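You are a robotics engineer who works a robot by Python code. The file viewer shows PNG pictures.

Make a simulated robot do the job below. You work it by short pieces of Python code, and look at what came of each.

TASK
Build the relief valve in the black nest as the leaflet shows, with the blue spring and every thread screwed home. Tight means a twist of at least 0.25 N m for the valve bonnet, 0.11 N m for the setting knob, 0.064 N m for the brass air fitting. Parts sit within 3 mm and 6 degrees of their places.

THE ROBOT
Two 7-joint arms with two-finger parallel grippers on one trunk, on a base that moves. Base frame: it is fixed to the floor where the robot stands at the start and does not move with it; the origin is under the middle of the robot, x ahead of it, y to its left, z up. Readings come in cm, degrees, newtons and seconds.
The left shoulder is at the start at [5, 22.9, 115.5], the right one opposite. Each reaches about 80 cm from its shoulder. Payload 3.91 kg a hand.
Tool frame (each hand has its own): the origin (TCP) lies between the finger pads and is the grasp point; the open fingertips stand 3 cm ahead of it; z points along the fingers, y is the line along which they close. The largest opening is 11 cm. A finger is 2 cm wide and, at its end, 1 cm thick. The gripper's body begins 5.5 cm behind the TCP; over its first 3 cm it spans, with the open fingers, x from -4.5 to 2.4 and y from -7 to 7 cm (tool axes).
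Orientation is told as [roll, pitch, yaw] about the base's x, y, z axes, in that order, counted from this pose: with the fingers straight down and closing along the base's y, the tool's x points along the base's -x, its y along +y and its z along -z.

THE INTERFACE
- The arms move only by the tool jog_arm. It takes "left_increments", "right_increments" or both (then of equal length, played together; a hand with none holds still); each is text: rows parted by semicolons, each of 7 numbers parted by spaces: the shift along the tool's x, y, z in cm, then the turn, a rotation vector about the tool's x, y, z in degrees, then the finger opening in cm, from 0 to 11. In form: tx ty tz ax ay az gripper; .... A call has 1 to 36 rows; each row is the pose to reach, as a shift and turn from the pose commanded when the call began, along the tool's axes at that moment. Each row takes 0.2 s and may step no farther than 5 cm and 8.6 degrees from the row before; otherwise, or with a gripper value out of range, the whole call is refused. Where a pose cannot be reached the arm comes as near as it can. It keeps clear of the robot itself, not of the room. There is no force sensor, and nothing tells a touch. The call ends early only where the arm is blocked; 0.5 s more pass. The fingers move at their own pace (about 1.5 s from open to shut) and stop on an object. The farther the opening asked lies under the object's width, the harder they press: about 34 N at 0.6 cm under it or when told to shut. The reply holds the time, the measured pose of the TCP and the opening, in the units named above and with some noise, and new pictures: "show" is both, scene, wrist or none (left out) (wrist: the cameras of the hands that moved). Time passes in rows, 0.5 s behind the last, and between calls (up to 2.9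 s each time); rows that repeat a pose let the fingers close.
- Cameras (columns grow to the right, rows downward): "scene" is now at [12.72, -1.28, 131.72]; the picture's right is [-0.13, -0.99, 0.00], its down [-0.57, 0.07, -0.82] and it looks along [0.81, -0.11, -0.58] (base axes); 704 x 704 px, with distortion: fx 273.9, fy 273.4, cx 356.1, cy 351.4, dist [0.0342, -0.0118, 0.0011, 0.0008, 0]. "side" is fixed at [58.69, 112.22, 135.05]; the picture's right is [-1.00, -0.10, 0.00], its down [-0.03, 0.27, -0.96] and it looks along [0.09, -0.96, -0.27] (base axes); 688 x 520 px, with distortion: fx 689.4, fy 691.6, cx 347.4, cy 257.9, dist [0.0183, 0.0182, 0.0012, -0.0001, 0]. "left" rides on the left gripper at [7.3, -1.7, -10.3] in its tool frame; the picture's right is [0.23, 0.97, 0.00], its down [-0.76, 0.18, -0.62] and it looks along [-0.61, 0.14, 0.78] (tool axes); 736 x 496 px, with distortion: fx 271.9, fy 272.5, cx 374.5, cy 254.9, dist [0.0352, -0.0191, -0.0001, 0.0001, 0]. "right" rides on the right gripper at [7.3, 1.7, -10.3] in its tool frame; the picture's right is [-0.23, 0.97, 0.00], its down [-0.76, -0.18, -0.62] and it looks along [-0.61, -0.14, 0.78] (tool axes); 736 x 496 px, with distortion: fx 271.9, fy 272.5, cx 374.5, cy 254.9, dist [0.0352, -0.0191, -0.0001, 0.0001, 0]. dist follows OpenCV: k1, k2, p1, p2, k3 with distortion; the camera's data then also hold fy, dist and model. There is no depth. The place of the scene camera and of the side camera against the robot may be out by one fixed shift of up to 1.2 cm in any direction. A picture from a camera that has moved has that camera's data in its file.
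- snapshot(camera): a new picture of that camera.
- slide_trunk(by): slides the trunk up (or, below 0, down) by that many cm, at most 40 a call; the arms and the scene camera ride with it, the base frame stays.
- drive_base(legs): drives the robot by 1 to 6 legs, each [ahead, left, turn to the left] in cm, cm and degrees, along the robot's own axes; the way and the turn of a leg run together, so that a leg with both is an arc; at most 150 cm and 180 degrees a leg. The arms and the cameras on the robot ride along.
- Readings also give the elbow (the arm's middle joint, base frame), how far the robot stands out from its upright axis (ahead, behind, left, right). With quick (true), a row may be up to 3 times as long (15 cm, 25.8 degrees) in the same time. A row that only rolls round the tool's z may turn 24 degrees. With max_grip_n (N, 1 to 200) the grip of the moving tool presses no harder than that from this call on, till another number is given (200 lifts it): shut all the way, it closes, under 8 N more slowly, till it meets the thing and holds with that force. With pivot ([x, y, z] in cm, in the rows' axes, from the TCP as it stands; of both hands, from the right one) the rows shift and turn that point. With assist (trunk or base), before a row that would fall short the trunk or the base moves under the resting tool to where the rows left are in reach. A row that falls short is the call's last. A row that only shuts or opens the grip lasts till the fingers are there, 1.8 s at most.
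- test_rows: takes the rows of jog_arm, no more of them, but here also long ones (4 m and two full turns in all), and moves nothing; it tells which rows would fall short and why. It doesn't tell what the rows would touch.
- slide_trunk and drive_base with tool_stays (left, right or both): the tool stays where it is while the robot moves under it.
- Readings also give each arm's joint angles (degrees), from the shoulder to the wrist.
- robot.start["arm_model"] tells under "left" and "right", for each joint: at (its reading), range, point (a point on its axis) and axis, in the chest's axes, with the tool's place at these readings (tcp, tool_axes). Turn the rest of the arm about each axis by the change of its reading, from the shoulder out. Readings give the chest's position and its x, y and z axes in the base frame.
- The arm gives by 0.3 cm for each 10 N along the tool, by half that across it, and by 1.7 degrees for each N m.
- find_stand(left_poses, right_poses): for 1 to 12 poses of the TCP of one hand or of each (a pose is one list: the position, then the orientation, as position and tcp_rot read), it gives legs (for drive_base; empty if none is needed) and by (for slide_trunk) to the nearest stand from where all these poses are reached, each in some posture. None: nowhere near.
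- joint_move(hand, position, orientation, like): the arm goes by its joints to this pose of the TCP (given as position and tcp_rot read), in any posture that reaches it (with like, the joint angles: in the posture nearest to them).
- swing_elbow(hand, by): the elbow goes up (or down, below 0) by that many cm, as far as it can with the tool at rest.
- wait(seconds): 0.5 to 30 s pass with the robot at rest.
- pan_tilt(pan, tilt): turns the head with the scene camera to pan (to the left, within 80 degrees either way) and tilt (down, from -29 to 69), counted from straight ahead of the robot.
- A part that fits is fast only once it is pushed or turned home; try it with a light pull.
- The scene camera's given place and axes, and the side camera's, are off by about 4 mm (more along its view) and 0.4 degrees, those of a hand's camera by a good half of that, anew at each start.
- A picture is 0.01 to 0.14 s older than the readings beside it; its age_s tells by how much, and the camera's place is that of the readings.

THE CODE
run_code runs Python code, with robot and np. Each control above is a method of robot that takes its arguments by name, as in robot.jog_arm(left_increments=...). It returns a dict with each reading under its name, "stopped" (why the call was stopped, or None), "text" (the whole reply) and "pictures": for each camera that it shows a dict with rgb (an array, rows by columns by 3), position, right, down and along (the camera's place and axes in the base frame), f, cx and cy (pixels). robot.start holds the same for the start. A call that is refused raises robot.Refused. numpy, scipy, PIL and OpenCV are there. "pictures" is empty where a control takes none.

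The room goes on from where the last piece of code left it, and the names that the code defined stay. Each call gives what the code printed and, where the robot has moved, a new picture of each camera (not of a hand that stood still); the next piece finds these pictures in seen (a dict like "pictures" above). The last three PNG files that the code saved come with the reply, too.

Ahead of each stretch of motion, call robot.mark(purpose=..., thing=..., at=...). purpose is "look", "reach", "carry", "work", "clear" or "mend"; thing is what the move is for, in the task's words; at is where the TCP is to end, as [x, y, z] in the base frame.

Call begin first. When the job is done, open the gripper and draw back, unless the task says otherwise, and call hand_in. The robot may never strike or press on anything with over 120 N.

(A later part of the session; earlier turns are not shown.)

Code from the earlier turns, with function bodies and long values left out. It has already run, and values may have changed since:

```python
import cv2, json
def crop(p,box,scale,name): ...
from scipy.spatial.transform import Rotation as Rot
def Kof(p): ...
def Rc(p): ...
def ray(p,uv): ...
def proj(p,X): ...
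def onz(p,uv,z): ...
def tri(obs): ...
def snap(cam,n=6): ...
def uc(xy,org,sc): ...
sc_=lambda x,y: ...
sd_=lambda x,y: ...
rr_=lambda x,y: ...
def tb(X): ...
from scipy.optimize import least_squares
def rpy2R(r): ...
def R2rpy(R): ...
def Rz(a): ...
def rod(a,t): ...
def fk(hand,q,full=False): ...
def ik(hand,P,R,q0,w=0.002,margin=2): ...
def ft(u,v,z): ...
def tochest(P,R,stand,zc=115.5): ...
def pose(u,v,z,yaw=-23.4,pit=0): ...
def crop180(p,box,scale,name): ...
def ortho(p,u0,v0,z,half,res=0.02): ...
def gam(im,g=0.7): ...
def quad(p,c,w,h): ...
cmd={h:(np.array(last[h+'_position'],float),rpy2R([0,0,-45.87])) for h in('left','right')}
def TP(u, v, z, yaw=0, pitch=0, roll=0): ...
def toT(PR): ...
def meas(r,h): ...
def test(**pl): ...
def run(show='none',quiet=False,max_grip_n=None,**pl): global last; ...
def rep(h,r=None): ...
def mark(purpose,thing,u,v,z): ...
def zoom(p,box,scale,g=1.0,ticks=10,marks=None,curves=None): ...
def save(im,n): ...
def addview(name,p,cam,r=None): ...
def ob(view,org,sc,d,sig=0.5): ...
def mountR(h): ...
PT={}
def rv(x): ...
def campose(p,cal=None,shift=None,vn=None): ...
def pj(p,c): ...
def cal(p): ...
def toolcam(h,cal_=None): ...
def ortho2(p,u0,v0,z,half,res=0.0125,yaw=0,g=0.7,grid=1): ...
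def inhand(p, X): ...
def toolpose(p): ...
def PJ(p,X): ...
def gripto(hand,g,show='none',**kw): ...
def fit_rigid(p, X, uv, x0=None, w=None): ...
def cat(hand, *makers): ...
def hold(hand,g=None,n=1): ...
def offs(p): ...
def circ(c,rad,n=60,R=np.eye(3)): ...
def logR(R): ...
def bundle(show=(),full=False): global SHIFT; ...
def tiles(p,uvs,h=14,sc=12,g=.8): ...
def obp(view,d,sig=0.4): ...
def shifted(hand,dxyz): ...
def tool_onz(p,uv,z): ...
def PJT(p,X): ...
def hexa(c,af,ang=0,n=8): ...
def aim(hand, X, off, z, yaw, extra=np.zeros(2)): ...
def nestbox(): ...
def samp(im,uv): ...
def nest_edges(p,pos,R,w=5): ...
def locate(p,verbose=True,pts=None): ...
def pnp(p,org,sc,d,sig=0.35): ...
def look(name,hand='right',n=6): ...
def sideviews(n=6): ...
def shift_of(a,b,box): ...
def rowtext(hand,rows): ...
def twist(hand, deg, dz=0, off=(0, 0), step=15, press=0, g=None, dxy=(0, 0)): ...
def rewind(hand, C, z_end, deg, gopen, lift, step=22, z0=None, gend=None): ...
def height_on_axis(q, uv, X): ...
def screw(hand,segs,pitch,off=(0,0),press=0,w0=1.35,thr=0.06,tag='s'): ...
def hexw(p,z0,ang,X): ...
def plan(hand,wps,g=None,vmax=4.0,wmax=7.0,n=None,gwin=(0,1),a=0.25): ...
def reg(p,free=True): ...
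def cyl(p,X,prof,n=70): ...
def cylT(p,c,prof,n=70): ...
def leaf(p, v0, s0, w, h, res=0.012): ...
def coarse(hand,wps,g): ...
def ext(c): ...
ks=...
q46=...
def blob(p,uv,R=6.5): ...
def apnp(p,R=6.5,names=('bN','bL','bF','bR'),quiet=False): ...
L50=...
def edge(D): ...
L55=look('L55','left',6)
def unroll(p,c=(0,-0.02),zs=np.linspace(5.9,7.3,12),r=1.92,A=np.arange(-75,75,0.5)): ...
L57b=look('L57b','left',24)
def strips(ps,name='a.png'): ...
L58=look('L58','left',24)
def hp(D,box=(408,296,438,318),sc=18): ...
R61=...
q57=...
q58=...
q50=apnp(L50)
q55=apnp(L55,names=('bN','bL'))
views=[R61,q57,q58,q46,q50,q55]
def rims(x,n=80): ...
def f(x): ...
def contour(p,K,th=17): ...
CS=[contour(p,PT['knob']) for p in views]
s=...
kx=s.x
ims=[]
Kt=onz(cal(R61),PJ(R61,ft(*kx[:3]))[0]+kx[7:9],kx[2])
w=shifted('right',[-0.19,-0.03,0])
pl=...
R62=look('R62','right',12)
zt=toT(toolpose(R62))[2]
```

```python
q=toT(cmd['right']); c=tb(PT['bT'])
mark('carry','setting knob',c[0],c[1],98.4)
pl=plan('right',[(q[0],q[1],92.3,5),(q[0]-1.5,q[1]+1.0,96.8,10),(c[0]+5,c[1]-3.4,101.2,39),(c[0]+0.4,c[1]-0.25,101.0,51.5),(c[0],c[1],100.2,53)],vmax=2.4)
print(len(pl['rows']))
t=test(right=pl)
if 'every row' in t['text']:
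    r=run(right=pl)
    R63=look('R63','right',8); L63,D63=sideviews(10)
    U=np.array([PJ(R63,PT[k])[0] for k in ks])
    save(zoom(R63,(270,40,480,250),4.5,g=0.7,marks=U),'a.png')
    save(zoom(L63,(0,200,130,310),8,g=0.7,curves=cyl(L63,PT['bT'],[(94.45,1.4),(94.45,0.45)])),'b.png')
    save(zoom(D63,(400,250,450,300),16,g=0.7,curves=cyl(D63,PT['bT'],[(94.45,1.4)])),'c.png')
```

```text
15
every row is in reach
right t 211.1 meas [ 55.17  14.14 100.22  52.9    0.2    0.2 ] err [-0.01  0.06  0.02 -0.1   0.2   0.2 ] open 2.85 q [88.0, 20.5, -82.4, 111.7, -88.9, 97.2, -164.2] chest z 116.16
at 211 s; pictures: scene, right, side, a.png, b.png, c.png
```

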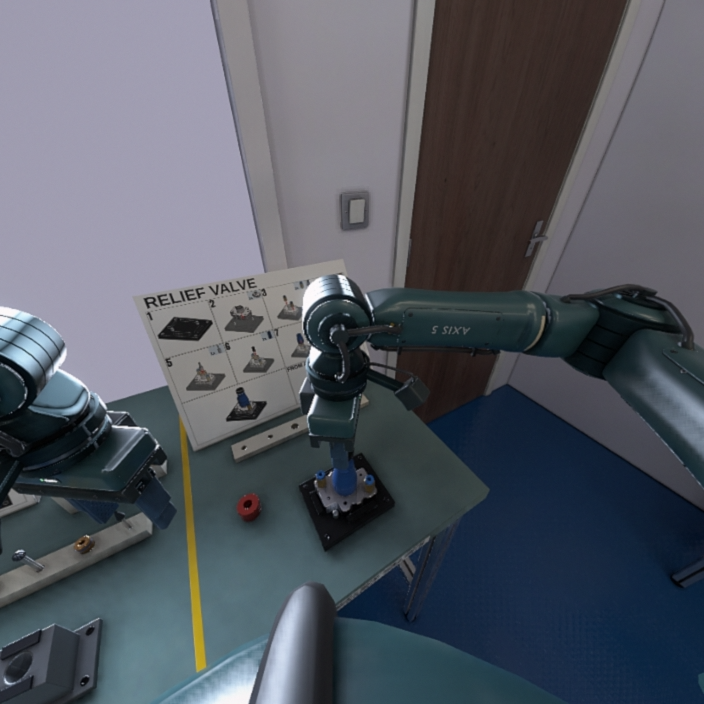

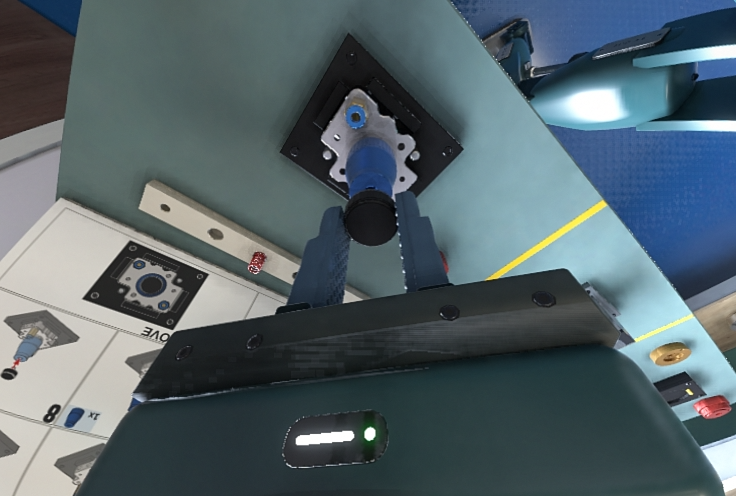

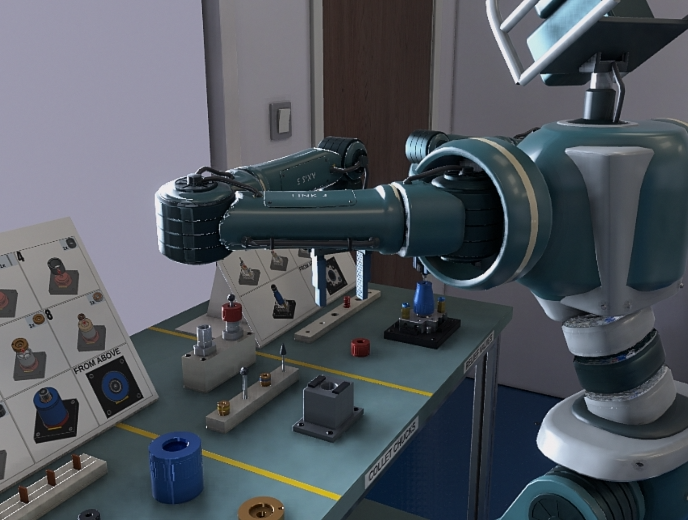

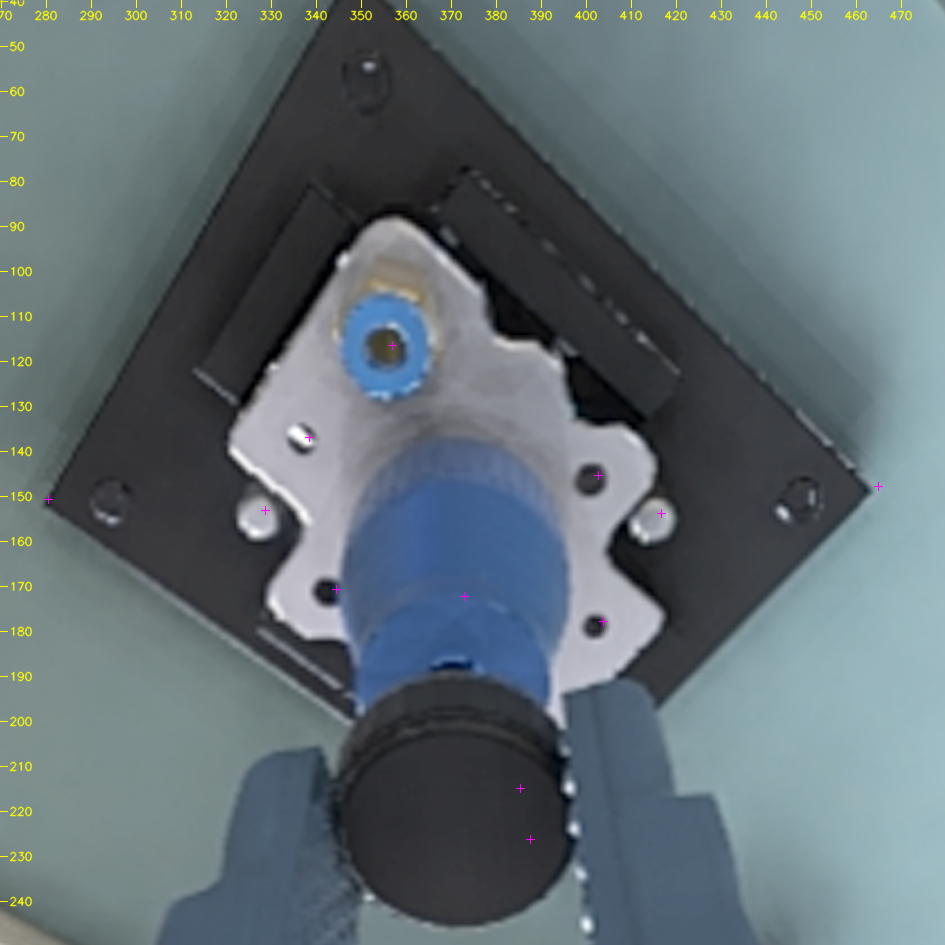

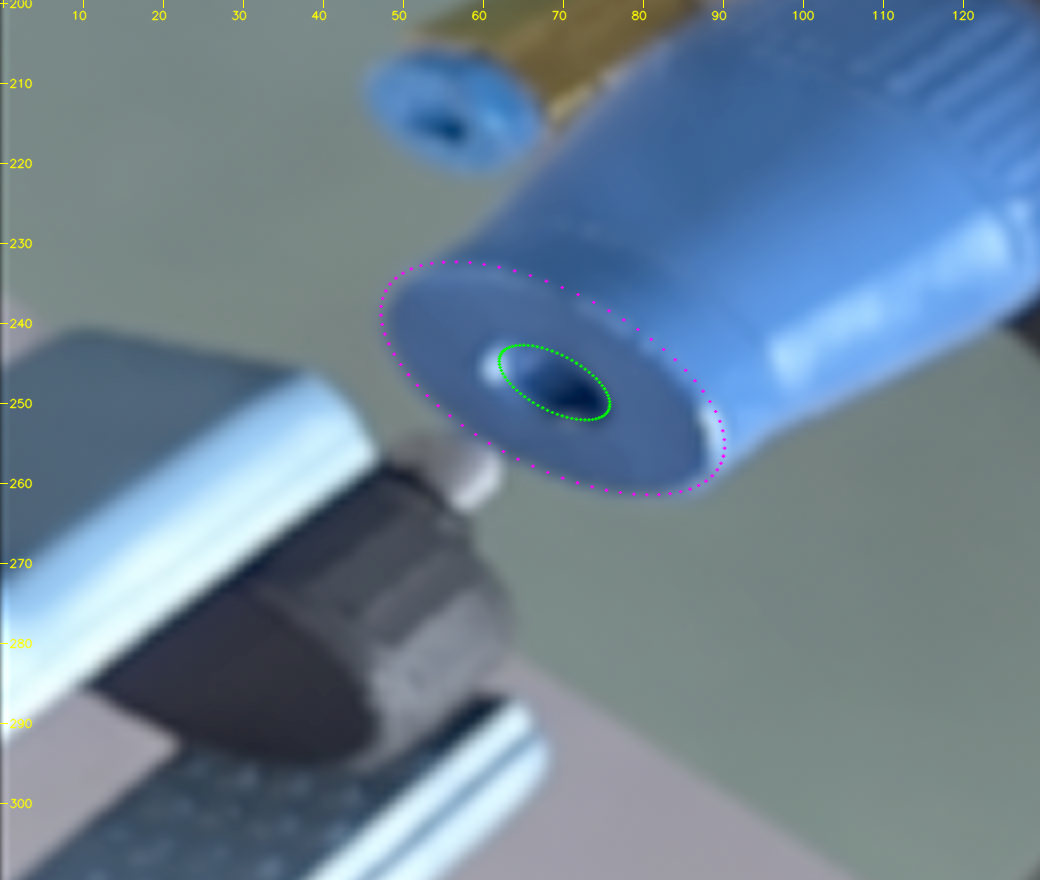

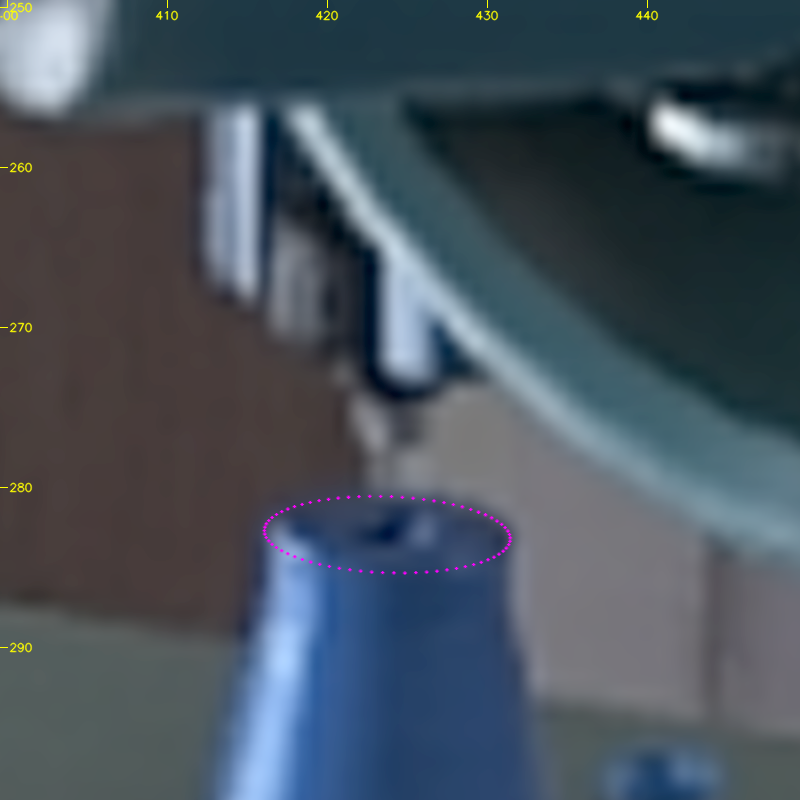

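```python
q63=pnp(R63,(270,40),4.5,dict(nFR=(46,503),nNL=(871,489),bL=(595,626),bN=(591,480),bR=(301,438),bF=(327,591),fAt=(385,348),pinF=(257,519),pinN=(654,523)))
for z in (88.3,94.45): print(z,inhand(q63,[PT['sT'][0],PT['sT'][1],z]).round(2))
save(zoom(q63,(335,130,410,255),8,g=0.6,curves=cyl(q63,PT['bT'],[(94.45,1.39),(94.45,0.45),(91.0,1.91)])+cylT(q63,(0,0),[(3.15,1.46)])),'a.png')
P63,Rr63=toolpose(q63)
def toolcirc(p,c,prof): return [PJ(p,P63+circ([c[0],c[1],z],rr,60)@Rr63.T) for z,rr in prof]
save(zoom(L63,(5,225,100,305),11,g=0.7,curves=cyl(L63,PT['bT'],[(94.45,1.4),(94.45,0.45)])+toolcirc(L63,(0,0),[(4.7,0.4),(2.0,1.4),(3.15,1.46)])),'b.png')
save(zoom(D63,(408,258,440,292),24,g=0.7,curves=cyl(D63,PT['bT'],[(94.45,1.4),(94.45,0.45)])+toolcirc(D63,(0,0),[(4.7,0.4),(3.15,1.46)])),'c.png')
```

```text
pnp res [-0.9 -0.2 -0.   0.3  0.2 -0.2 -0.1 -0.2  0.2  0.6  0.5  0.3 -0.4  0.4  0.3 -1.2  0.  -1.3] tool [ 55.201  14.127 100.21   52.891   0.199   0.272] vs cmd [ 0.024  0.045  0.01  -0.109  0.199  0.272]
88.3 [ 0.01 -0.06 11.91]
94.45 [ 0.03 -0.04  5.76]
at 211 s; pictures: a.png, b.png, c.png
```

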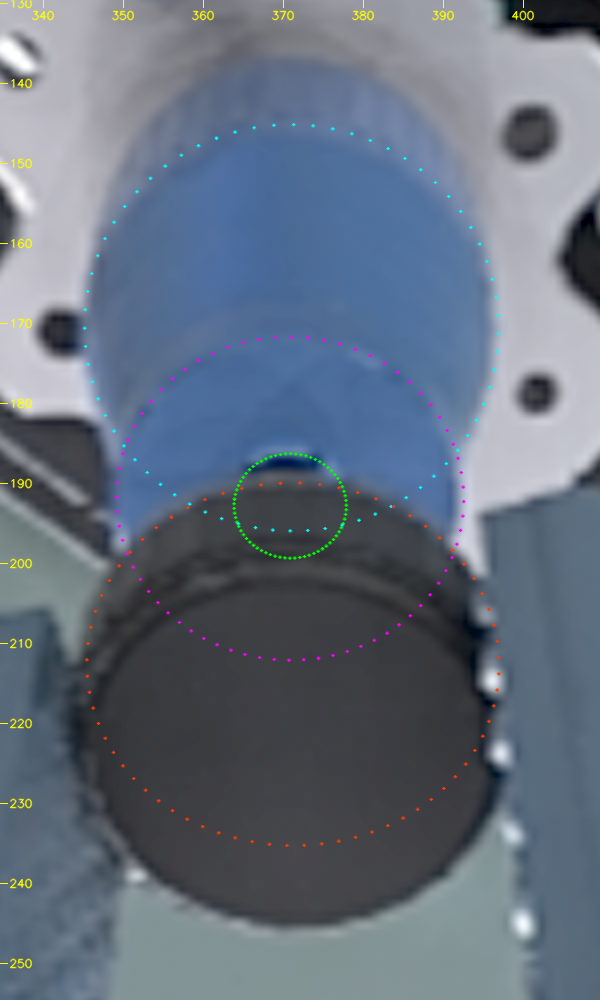

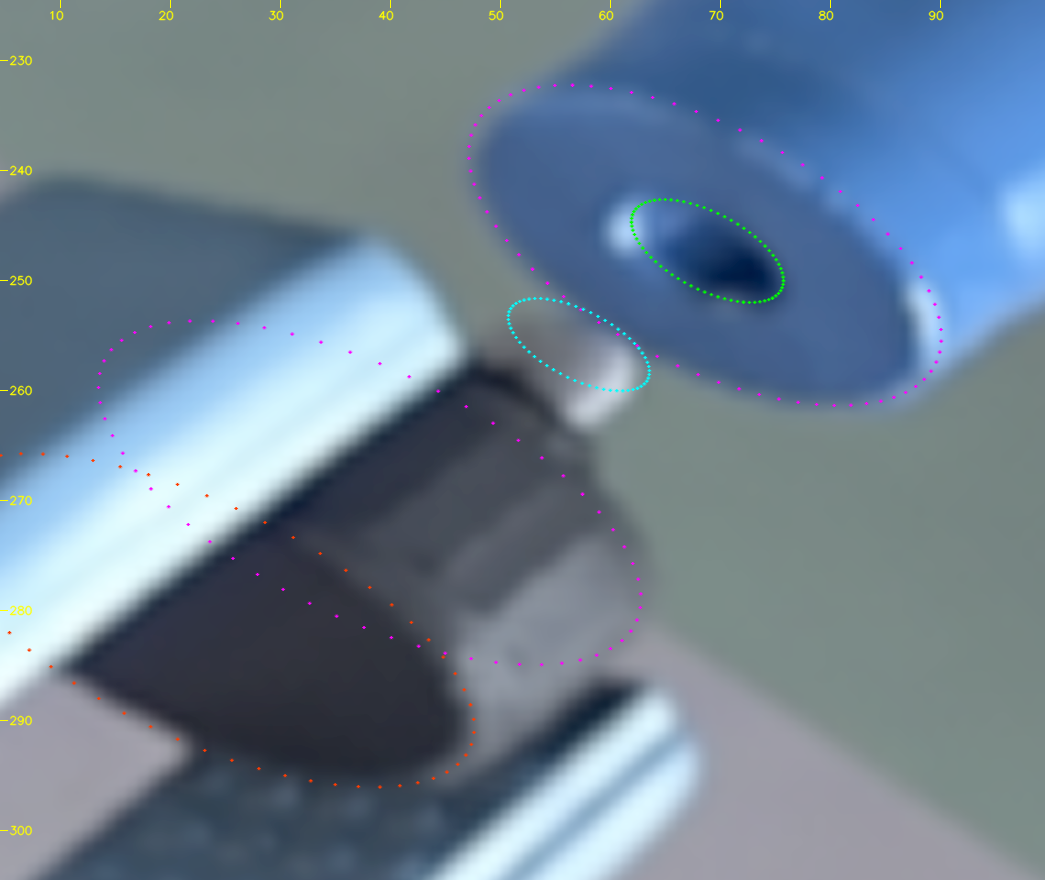

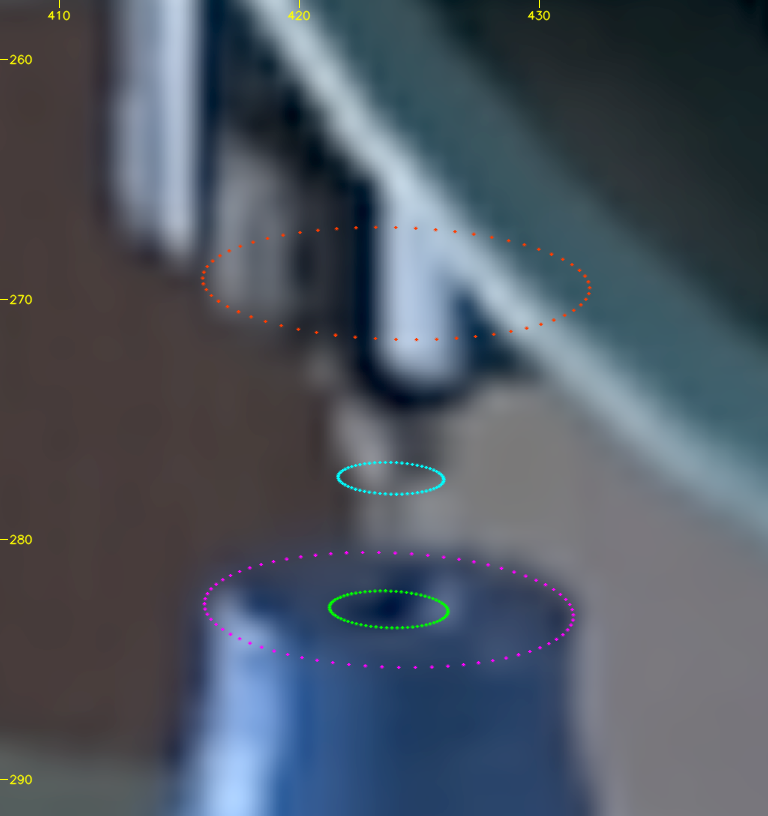

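```python
w=shifted('right',[-0.01,-0.035,0])
r=run(right=plan('right',[(w[0],w[1],98.7,53)],vmax=0.4))
R64=look('R64','right',8); L64,D64=sideviews(10)
qq=apnp(R64,R=6); print('   axis in hand',inhand(qq,[PT['bT'][0],PT['bT'][1],94.45]).round(3), shift_of(R63,R64,(355,200,390,252)), toT(toolpose(R64)))
save(zoom(L64,(5,215,100,295),11,g=0.7),'b.png')
save(zoom(D64,(408,258,440,292),24,g=0.7),'c.png')
```

```text
right t 212.2 meas [55.25 13.99 98.73 52.7   0.2   0.2 ] err [ 0.04 -0.08  0.03 -0.3   0.2   0.2 ] open 2.85 q [86.6, 20.8, -83.6, 111.8, -90.7, 96.1, -164.5] chest z 116.19
{'bN': [402.9, 152.3], 'bR': [335.3, 144.1]}
pnp res [-0.   0.2  0.1 -0.3] tool [55.184 14.062 98.826 52.717  0.195  0.231] vs cmd [-0.027 -0.007  0.126 -0.283  0.195  0.231]
   axis in hand [-0.027  0.     4.376] [ 0.266 -0.01   0.999] [55.268 14.072 98.871 52.782  0.177  0.225]
at 212 s; pictures: scene, right, side, b.png, c.png
```

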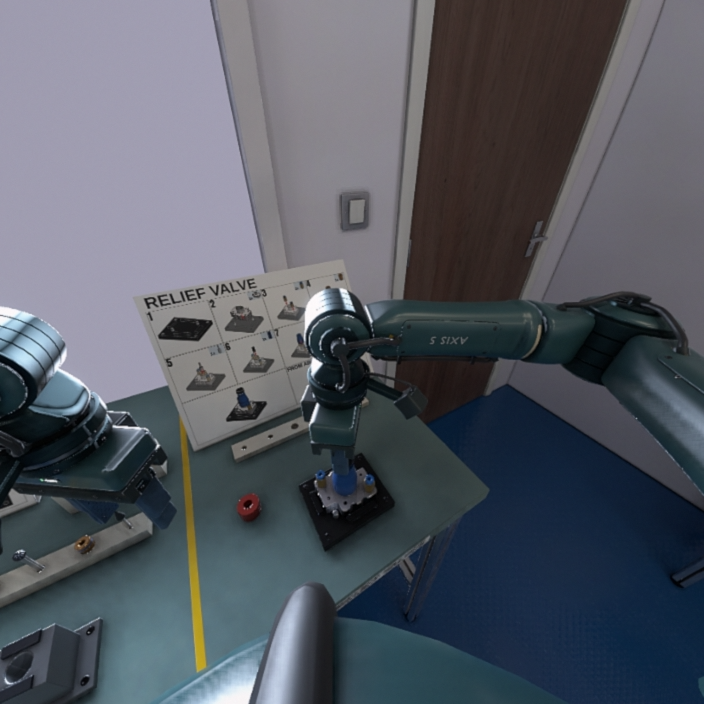

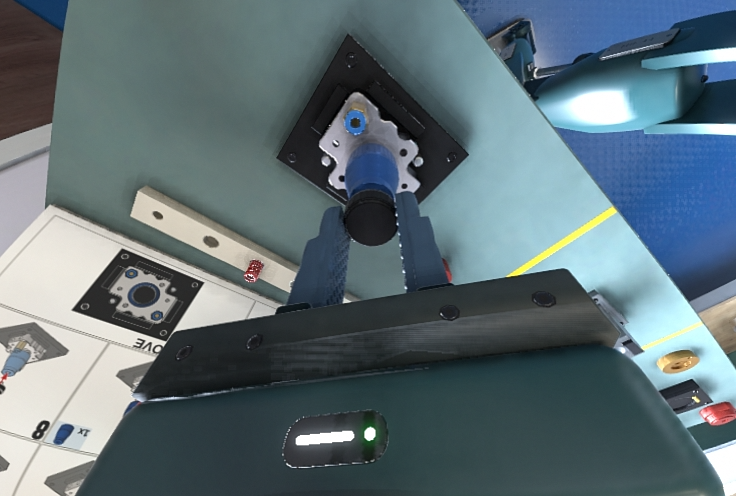

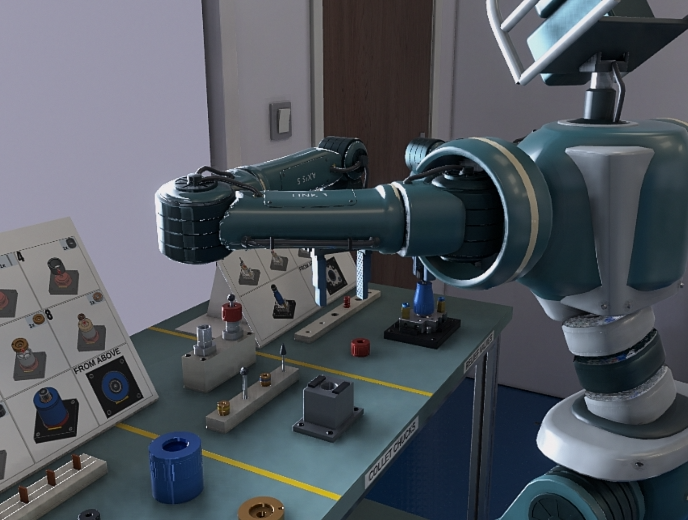

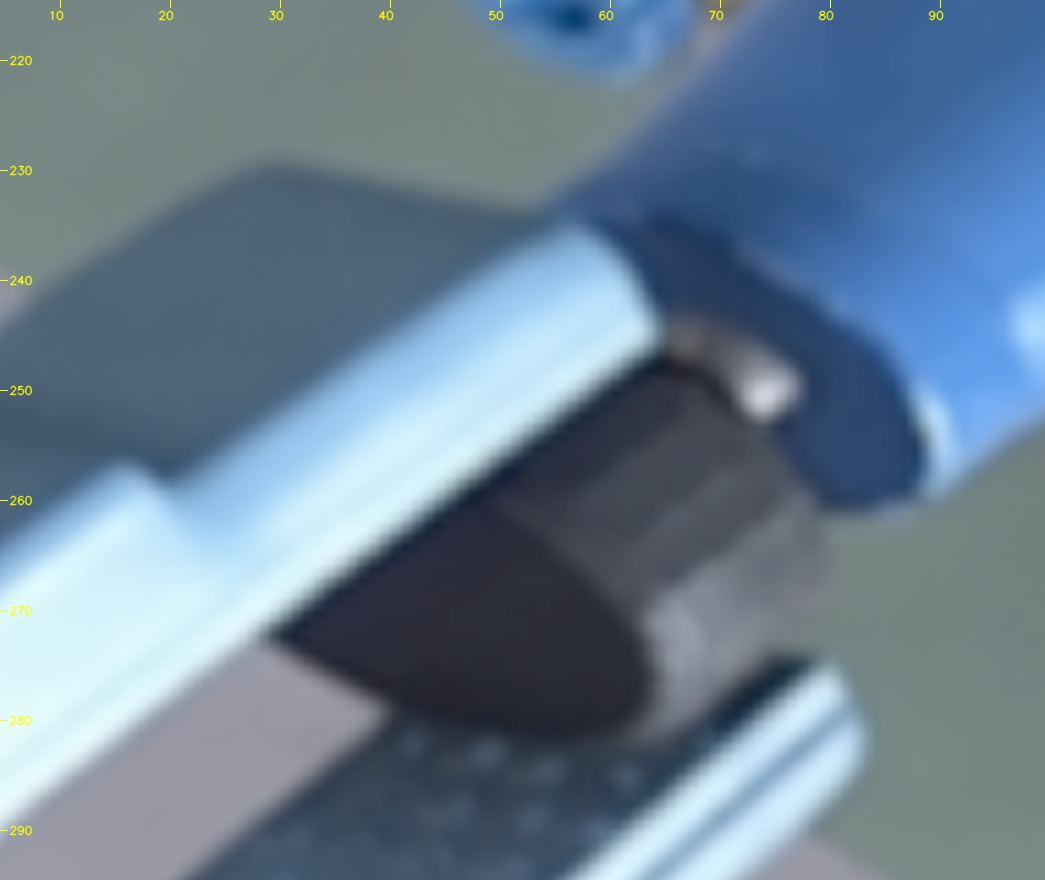

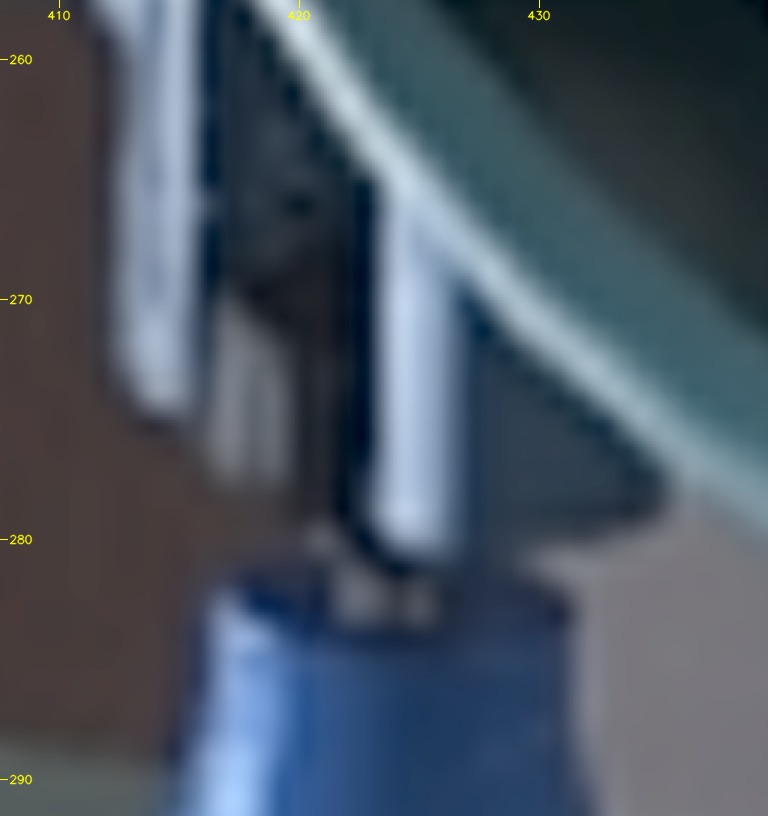

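```python
c=tb(PT['bT'])
mark('work','setting knob',c[0],c[1],98.35)
pl=twist('right',328,dz=0.08,off=(0.02,-0.01),step=20,press=0.08)
t=test(right=pl)
if 'every row' in t['text']:
    r=run(right=pl)
    R65=look('R65','right',8); L65,D65=sideviews(10)
    qq=apnp(R65,R=6); print('   axis in hand',inhand(qq,[PT['bT'][0],PT['bT'][1],94.45]).round(3), shift_of(R63,R65,(355,200,390,252)), toT(toolpose(R65)))
    save(zoom(qq,(290,90,450,260),5,g=0.6,marks=[PJ(qq,PT[k])[0] for k in ks]),'a.png')
    save(zoom(L65,(5,215,100,295),11,g=0.7),'b.png')
    save(zoom(D65,(408,258,440,292),24,g=0.7),'c.png')
```

```text
every row is in reach
right t 216.2 meas [55.17 13.97 98.68 85.2   0.    0.1 ] err [-0.03 -0.1   0.14  0.2   0.    0.1 ] open 2.85 q [82.3, 20.3, -79.8, 112.0, -93.8, 99.7, 163.1] chest z 116.42
{'bN': [404.0, 171.3], 'bF': [338.0, 160.4], 'bR': [353.0, 126.7]}
pnp res [ 0.1 -0.   0.2  0.3 -0.9 -0.2] tool [55.176 14.063 98.738 85.235  0.028  0.122] vs cmd [-0.022 -0.005  0.198  0.235  0.028  0.122]
   axis in hand [-0.021 -0.008  4.288] [-0.858  0.58   0.994] [55.275 14.099 98.659 85.209  0.054  0.128]
at 216 s; pictures: scene, right, side, a.png, b.png, c.png
```

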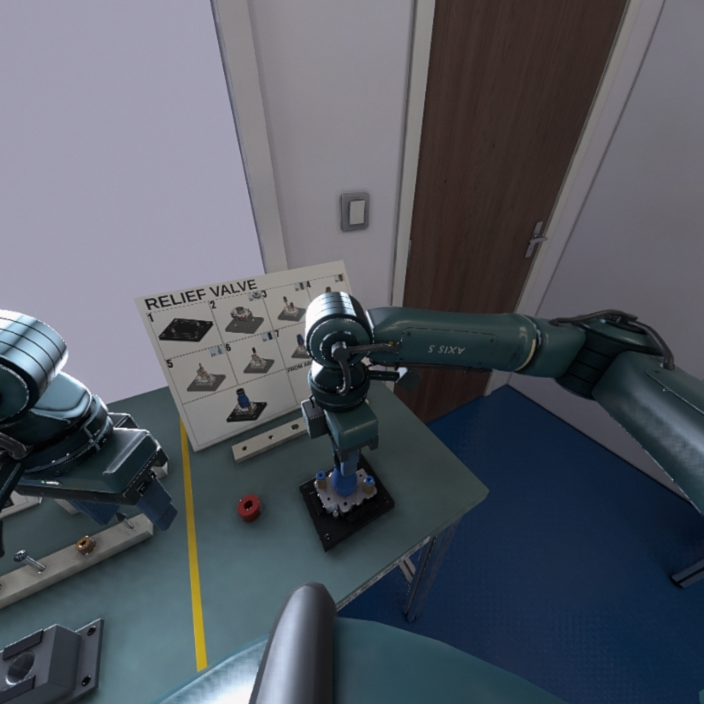

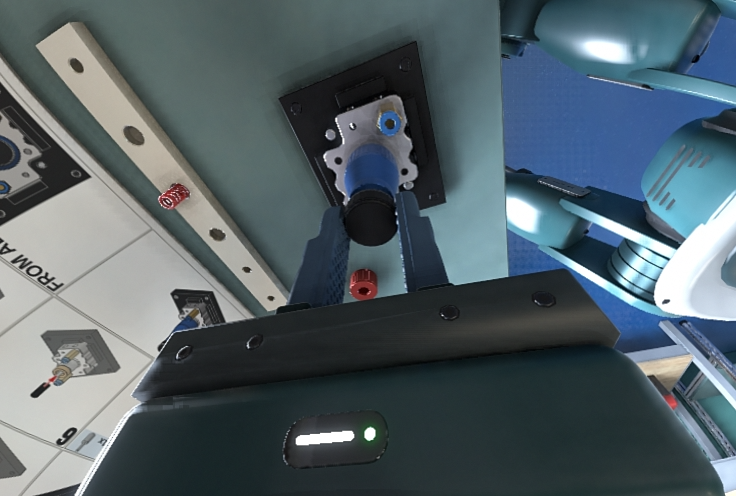

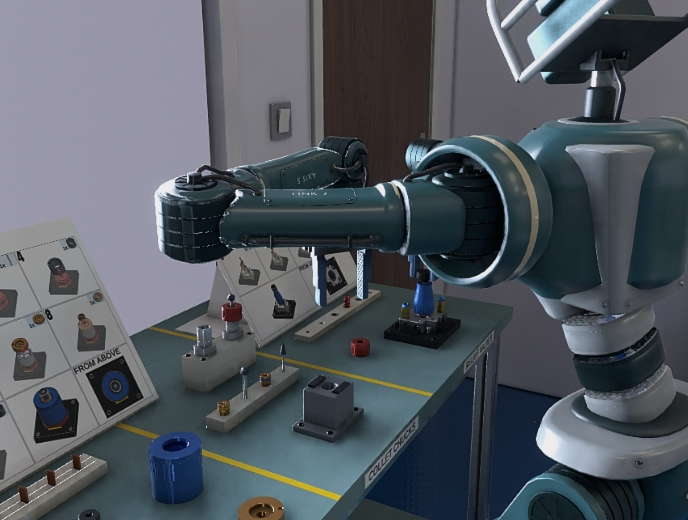

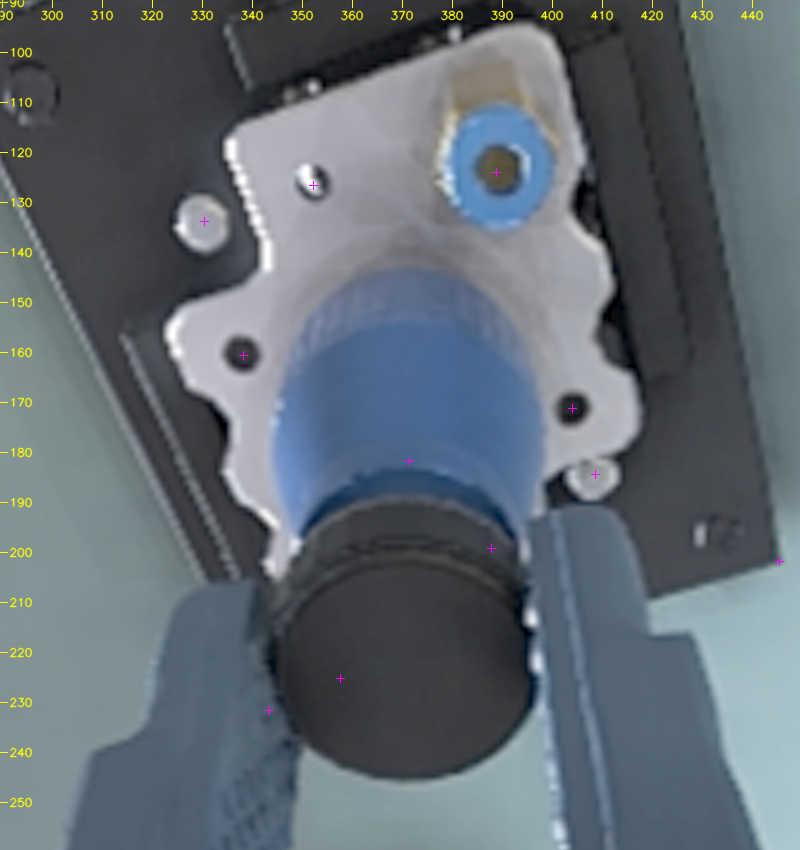

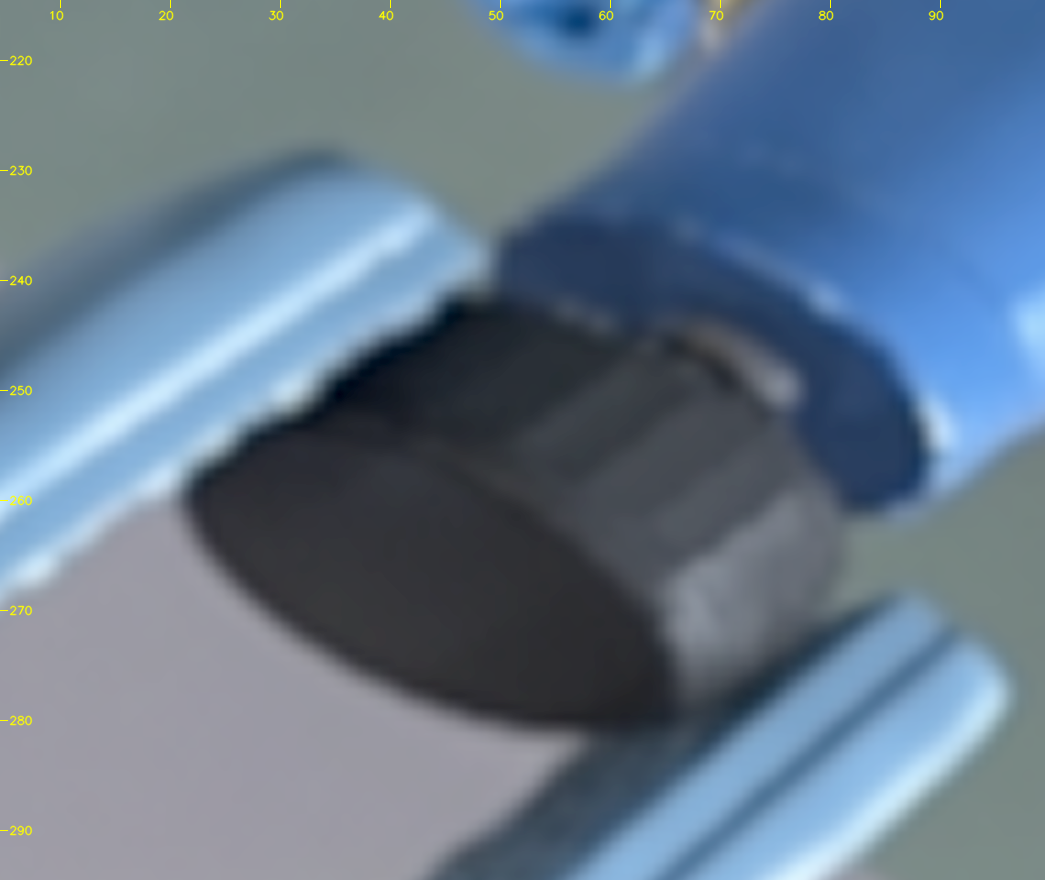

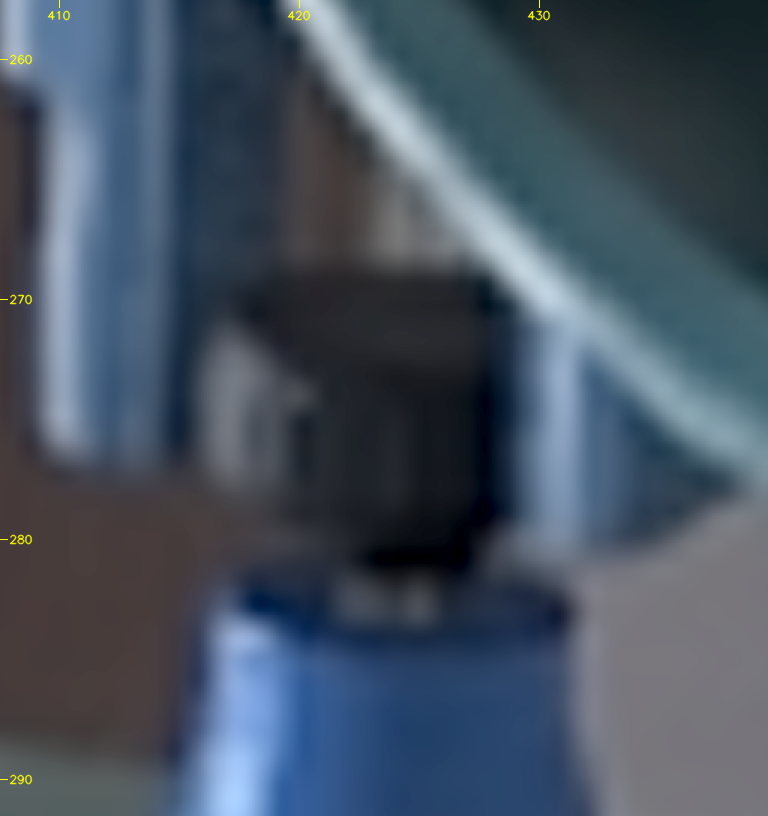

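```python
Ck=(55.20,14.08)
pl=rewind('right',Ck,98.70,330,3.8,0,z0=98.70)
pl['rows']+=[(*pl['rows'][-1][:2],3.8),(*pl['rows'][-1][:2],0.0)]
t=test(right=pl)
if 'every row' in t['text']:
    r=run(right=pl,max_grip_n=18)
    R66=look('R66','right',6); L66,D66=sideviews(8)
    qq=apnp(R66,R=6); print('   axis in hand',inhand(qq,[PT['bT'][0],PT['bT'][1],94.45]).round(3), shift_of(R63,R66,(355,200,390,252)))
    pl=twist('right',330,dz=0.115,step=20,press=0.04)
    t=test(right=pl)
    if 'every row' in t['text'] and 2.7<r['right_opening']<3.0:
        r=run(right=pl)
        R67=look('R67','right',8); L67,D67=sideviews(10)
        qq=apnp(R67,R=6); print('   axis in hand',inhand(qq,[PT['bT'][0],PT['bT'][1],94.45]).round(3), shift_of(R63,R67,(355,200,390,252)), toT(toolpose(R67)))
        print('knob',shift_of(L65,L67,(28,256,62,286)),'bonnet',shift_of(L65,L67,(80,205,125,255)))
        save(zoom(L67,(5,215,100,295),11,g=0.7),'b.png')
        save(zoom(D67,(408,258,440,292),24,g=0.7),'c.png')
```

```text
every row is in reach
right t 221.4 meas [55.18 14.04 98.78 54.9  -0.1   0.1 ] err [-0.02 -0.04  0.08 -0.1  -0.1   0.1 ] open 2.85 q [86.0, 20.8, -83.5, 112.0, -91.5, 96.1, -166.4] chest z 116.41
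{'bN': [403.3, 152.7], 'bR': [335.3, 141.7]}
pnp res [-0.1  0.2  0.1 -0.2] tool [55.197 14.128 98.671 54.914 -0.091  0.081] vs cmd [-0.003  0.048 -0.029 -0.086 -0.091  0.081]
   axis in hand [ 0.056 -0.016  4.221] [-0.148 -0.84   0.997]
every row is in reach
right t 225.4 meas [55.33 14.17 98.54 85.1  -0.    0.2 ] err [ 0.13  0.09 -0.    0.1  -0.    0.2 ] open 2.85 q [82.6, 20.2, -79.7, 111.8, -93.4, 99.8, 163.2] chest z 116.11
{'bN': [404.1, 170.9], 'bF': [337.5, 160.4], 'bR': [352.4, 126.5]}
pnp res [ 0.   0.1  0.3  0.1 -0.7 -0.4] tool [55.199 14.123 98.633 85.059  0.053  0.196] vs cmd [-0.001  0.043  0.088  0.059  0.053  0.196]
   axis in hand [0.038 0.005 4.183] [-1.024 -0.368  0.995] [55.243 14.194 98.542 85.002  0.097  0.182]
knob [ 1.754 -0.735  0.999] bonnet [0.215 0.134 0.996]
at 225 s; pictures: scene, side, b.png, c.png
```

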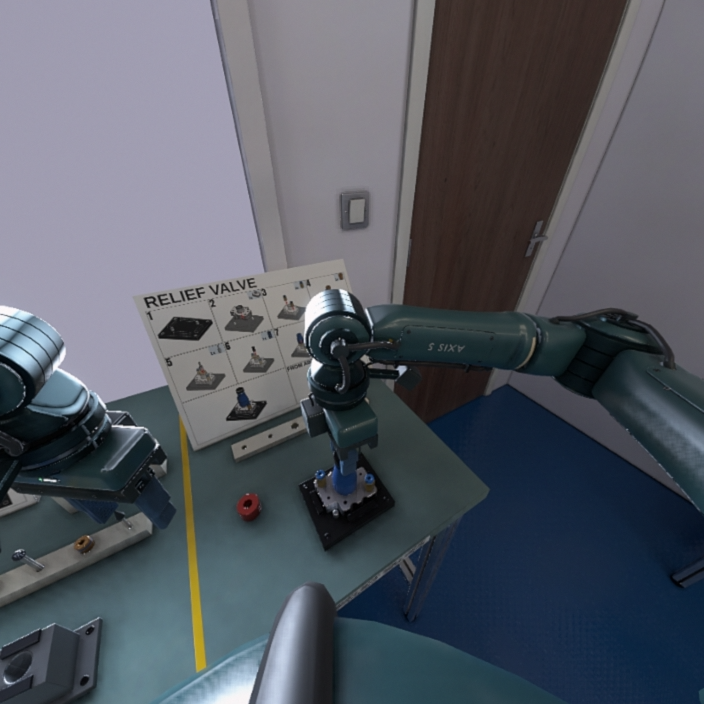

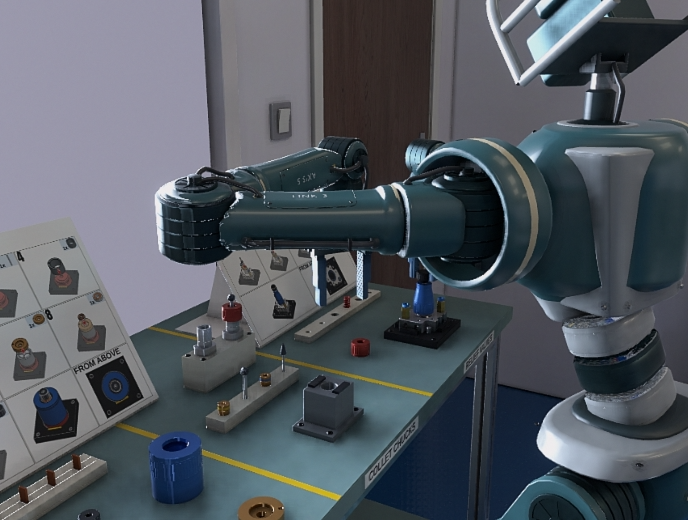

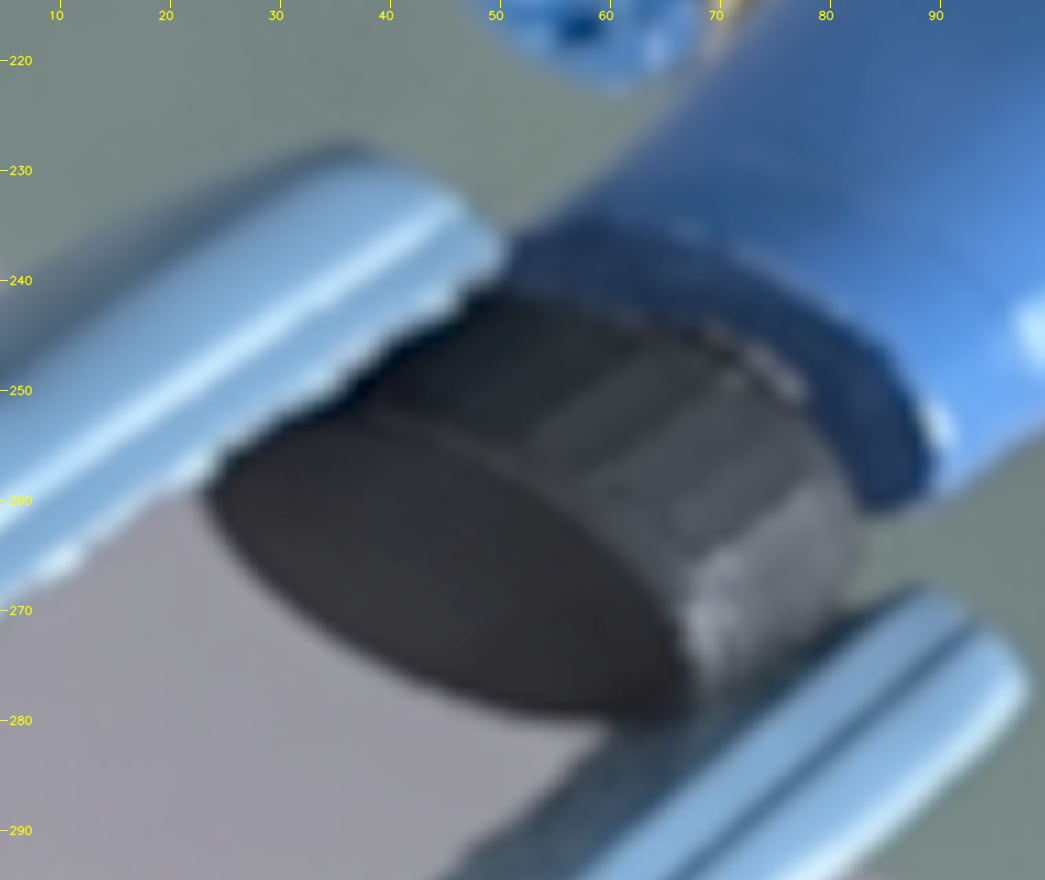

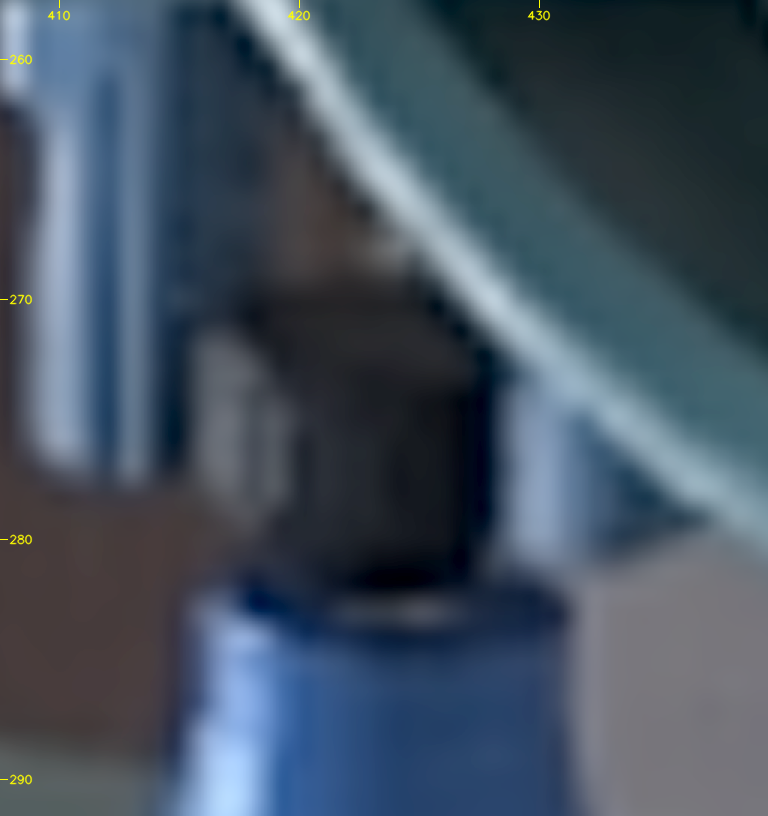

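```python
Ck=(55.19,14.06)
pl=rewind('right',Ck,98.56,330,3.8,0)
pl['rows']+=[(*pl['rows'][-1][:2],3.8),(*pl['rows'][-1][:2],0.0)]
t=test(right=pl)
if 'every row' in t['text']:
    r=run(right=pl,max_grip_n=18)
    R68=look('R68','right',6); L68,D68=sideviews(8)
    qq=apnp(R68,R=6); print('   axis in hand',inhand(qq,[PT['bT'][0],PT['bT'][1],94.45]).round(3), shift_of(R63,R68,(355,200,390,252)))
    pl=twist('right',330,dz=0.115,step=20,press=0.03)
    t=test(right=pl)
    if 'every row' in t['text'] and 2.7<r['right_opening']<3.0:
        r=run(right=pl)
        R69=look('R69','right',12); L69,D69=sideviews(12)
        qq=apnp(R69,R=6); print('   axis in hand',inhand(qq,[PT['bT'][0],PT['bT'][1],94.45]).round(3), shift_of(R63,R69,(355,200,390,252)), toT(toolpose(R69)))
        print('knob',shift_of(L67,L69,(30,256,64,286)),'bonnet',shift_of(L67,L69,(84,205,125,255)))
        save(zoom(L69,(5,215,100,295),11,g=0.7),'b.png')
        save(zoom(D69,(408,258,440,292),24,g=0.7),'c.png')
```

```text
every row is in reach
right t 230.3 meas [55.24 13.98 98.51 55.    0.    0.2 ] err [ 0.05 -0.08 -0.05  0.    0.    0.2 ] open 2.85 q [85.9, 20.8, -83.1, 111.9, -91.3, 96.5, -166.7] chest z 116.11
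{'bN': [403.4, 154.1], 'bR': [335.4, 143.7]}
pnp res [ 0.   0.5  0.  -0.5] tool [55.176 14.073 98.555 54.948  0.036  0.249] vs cmd [-0.014  0.013 -0.005 -0.052  0.036  0.249]
   axis in hand [-0.011 -0.013  4.105] [0.271 0.247 0.997]
every row is in reach
right t 234.3 meas [55.17 14.09 98.39 84.9  -0.1   0.1 ] err [-0.02  0.03 -0.03 -0.1  -0.1   0.1 ] open 2.85 q [81.9, 20.3, -79.8, 112.1, -94.3, 99.7, 163.4] chest z 116.37
{'bN': [404.5, 172.1], 'bF': [337.7, 161.9], 'bR': [352.4, 128.0]}
pnp res [ 0.   0.2  0.3  0.1 -0.6 -0.4] tool [55.185 14.049 98.505 84.878 -0.023  0.11 ] vs cmd [-0.005 -0.011  0.09  -0.122 -0.023  0.11 ]
   axis in hand [-0.031  0.003  4.055] [-0.752  0.806  0.995] [55.23  14.075 98.37  84.845  0.058  0.103]
knob [ 0.926 -1.237  0.998] bonnet [ 0.147 -0.05   0.998]
at 234 s; pictures: scene, side, b.png, c.png
```

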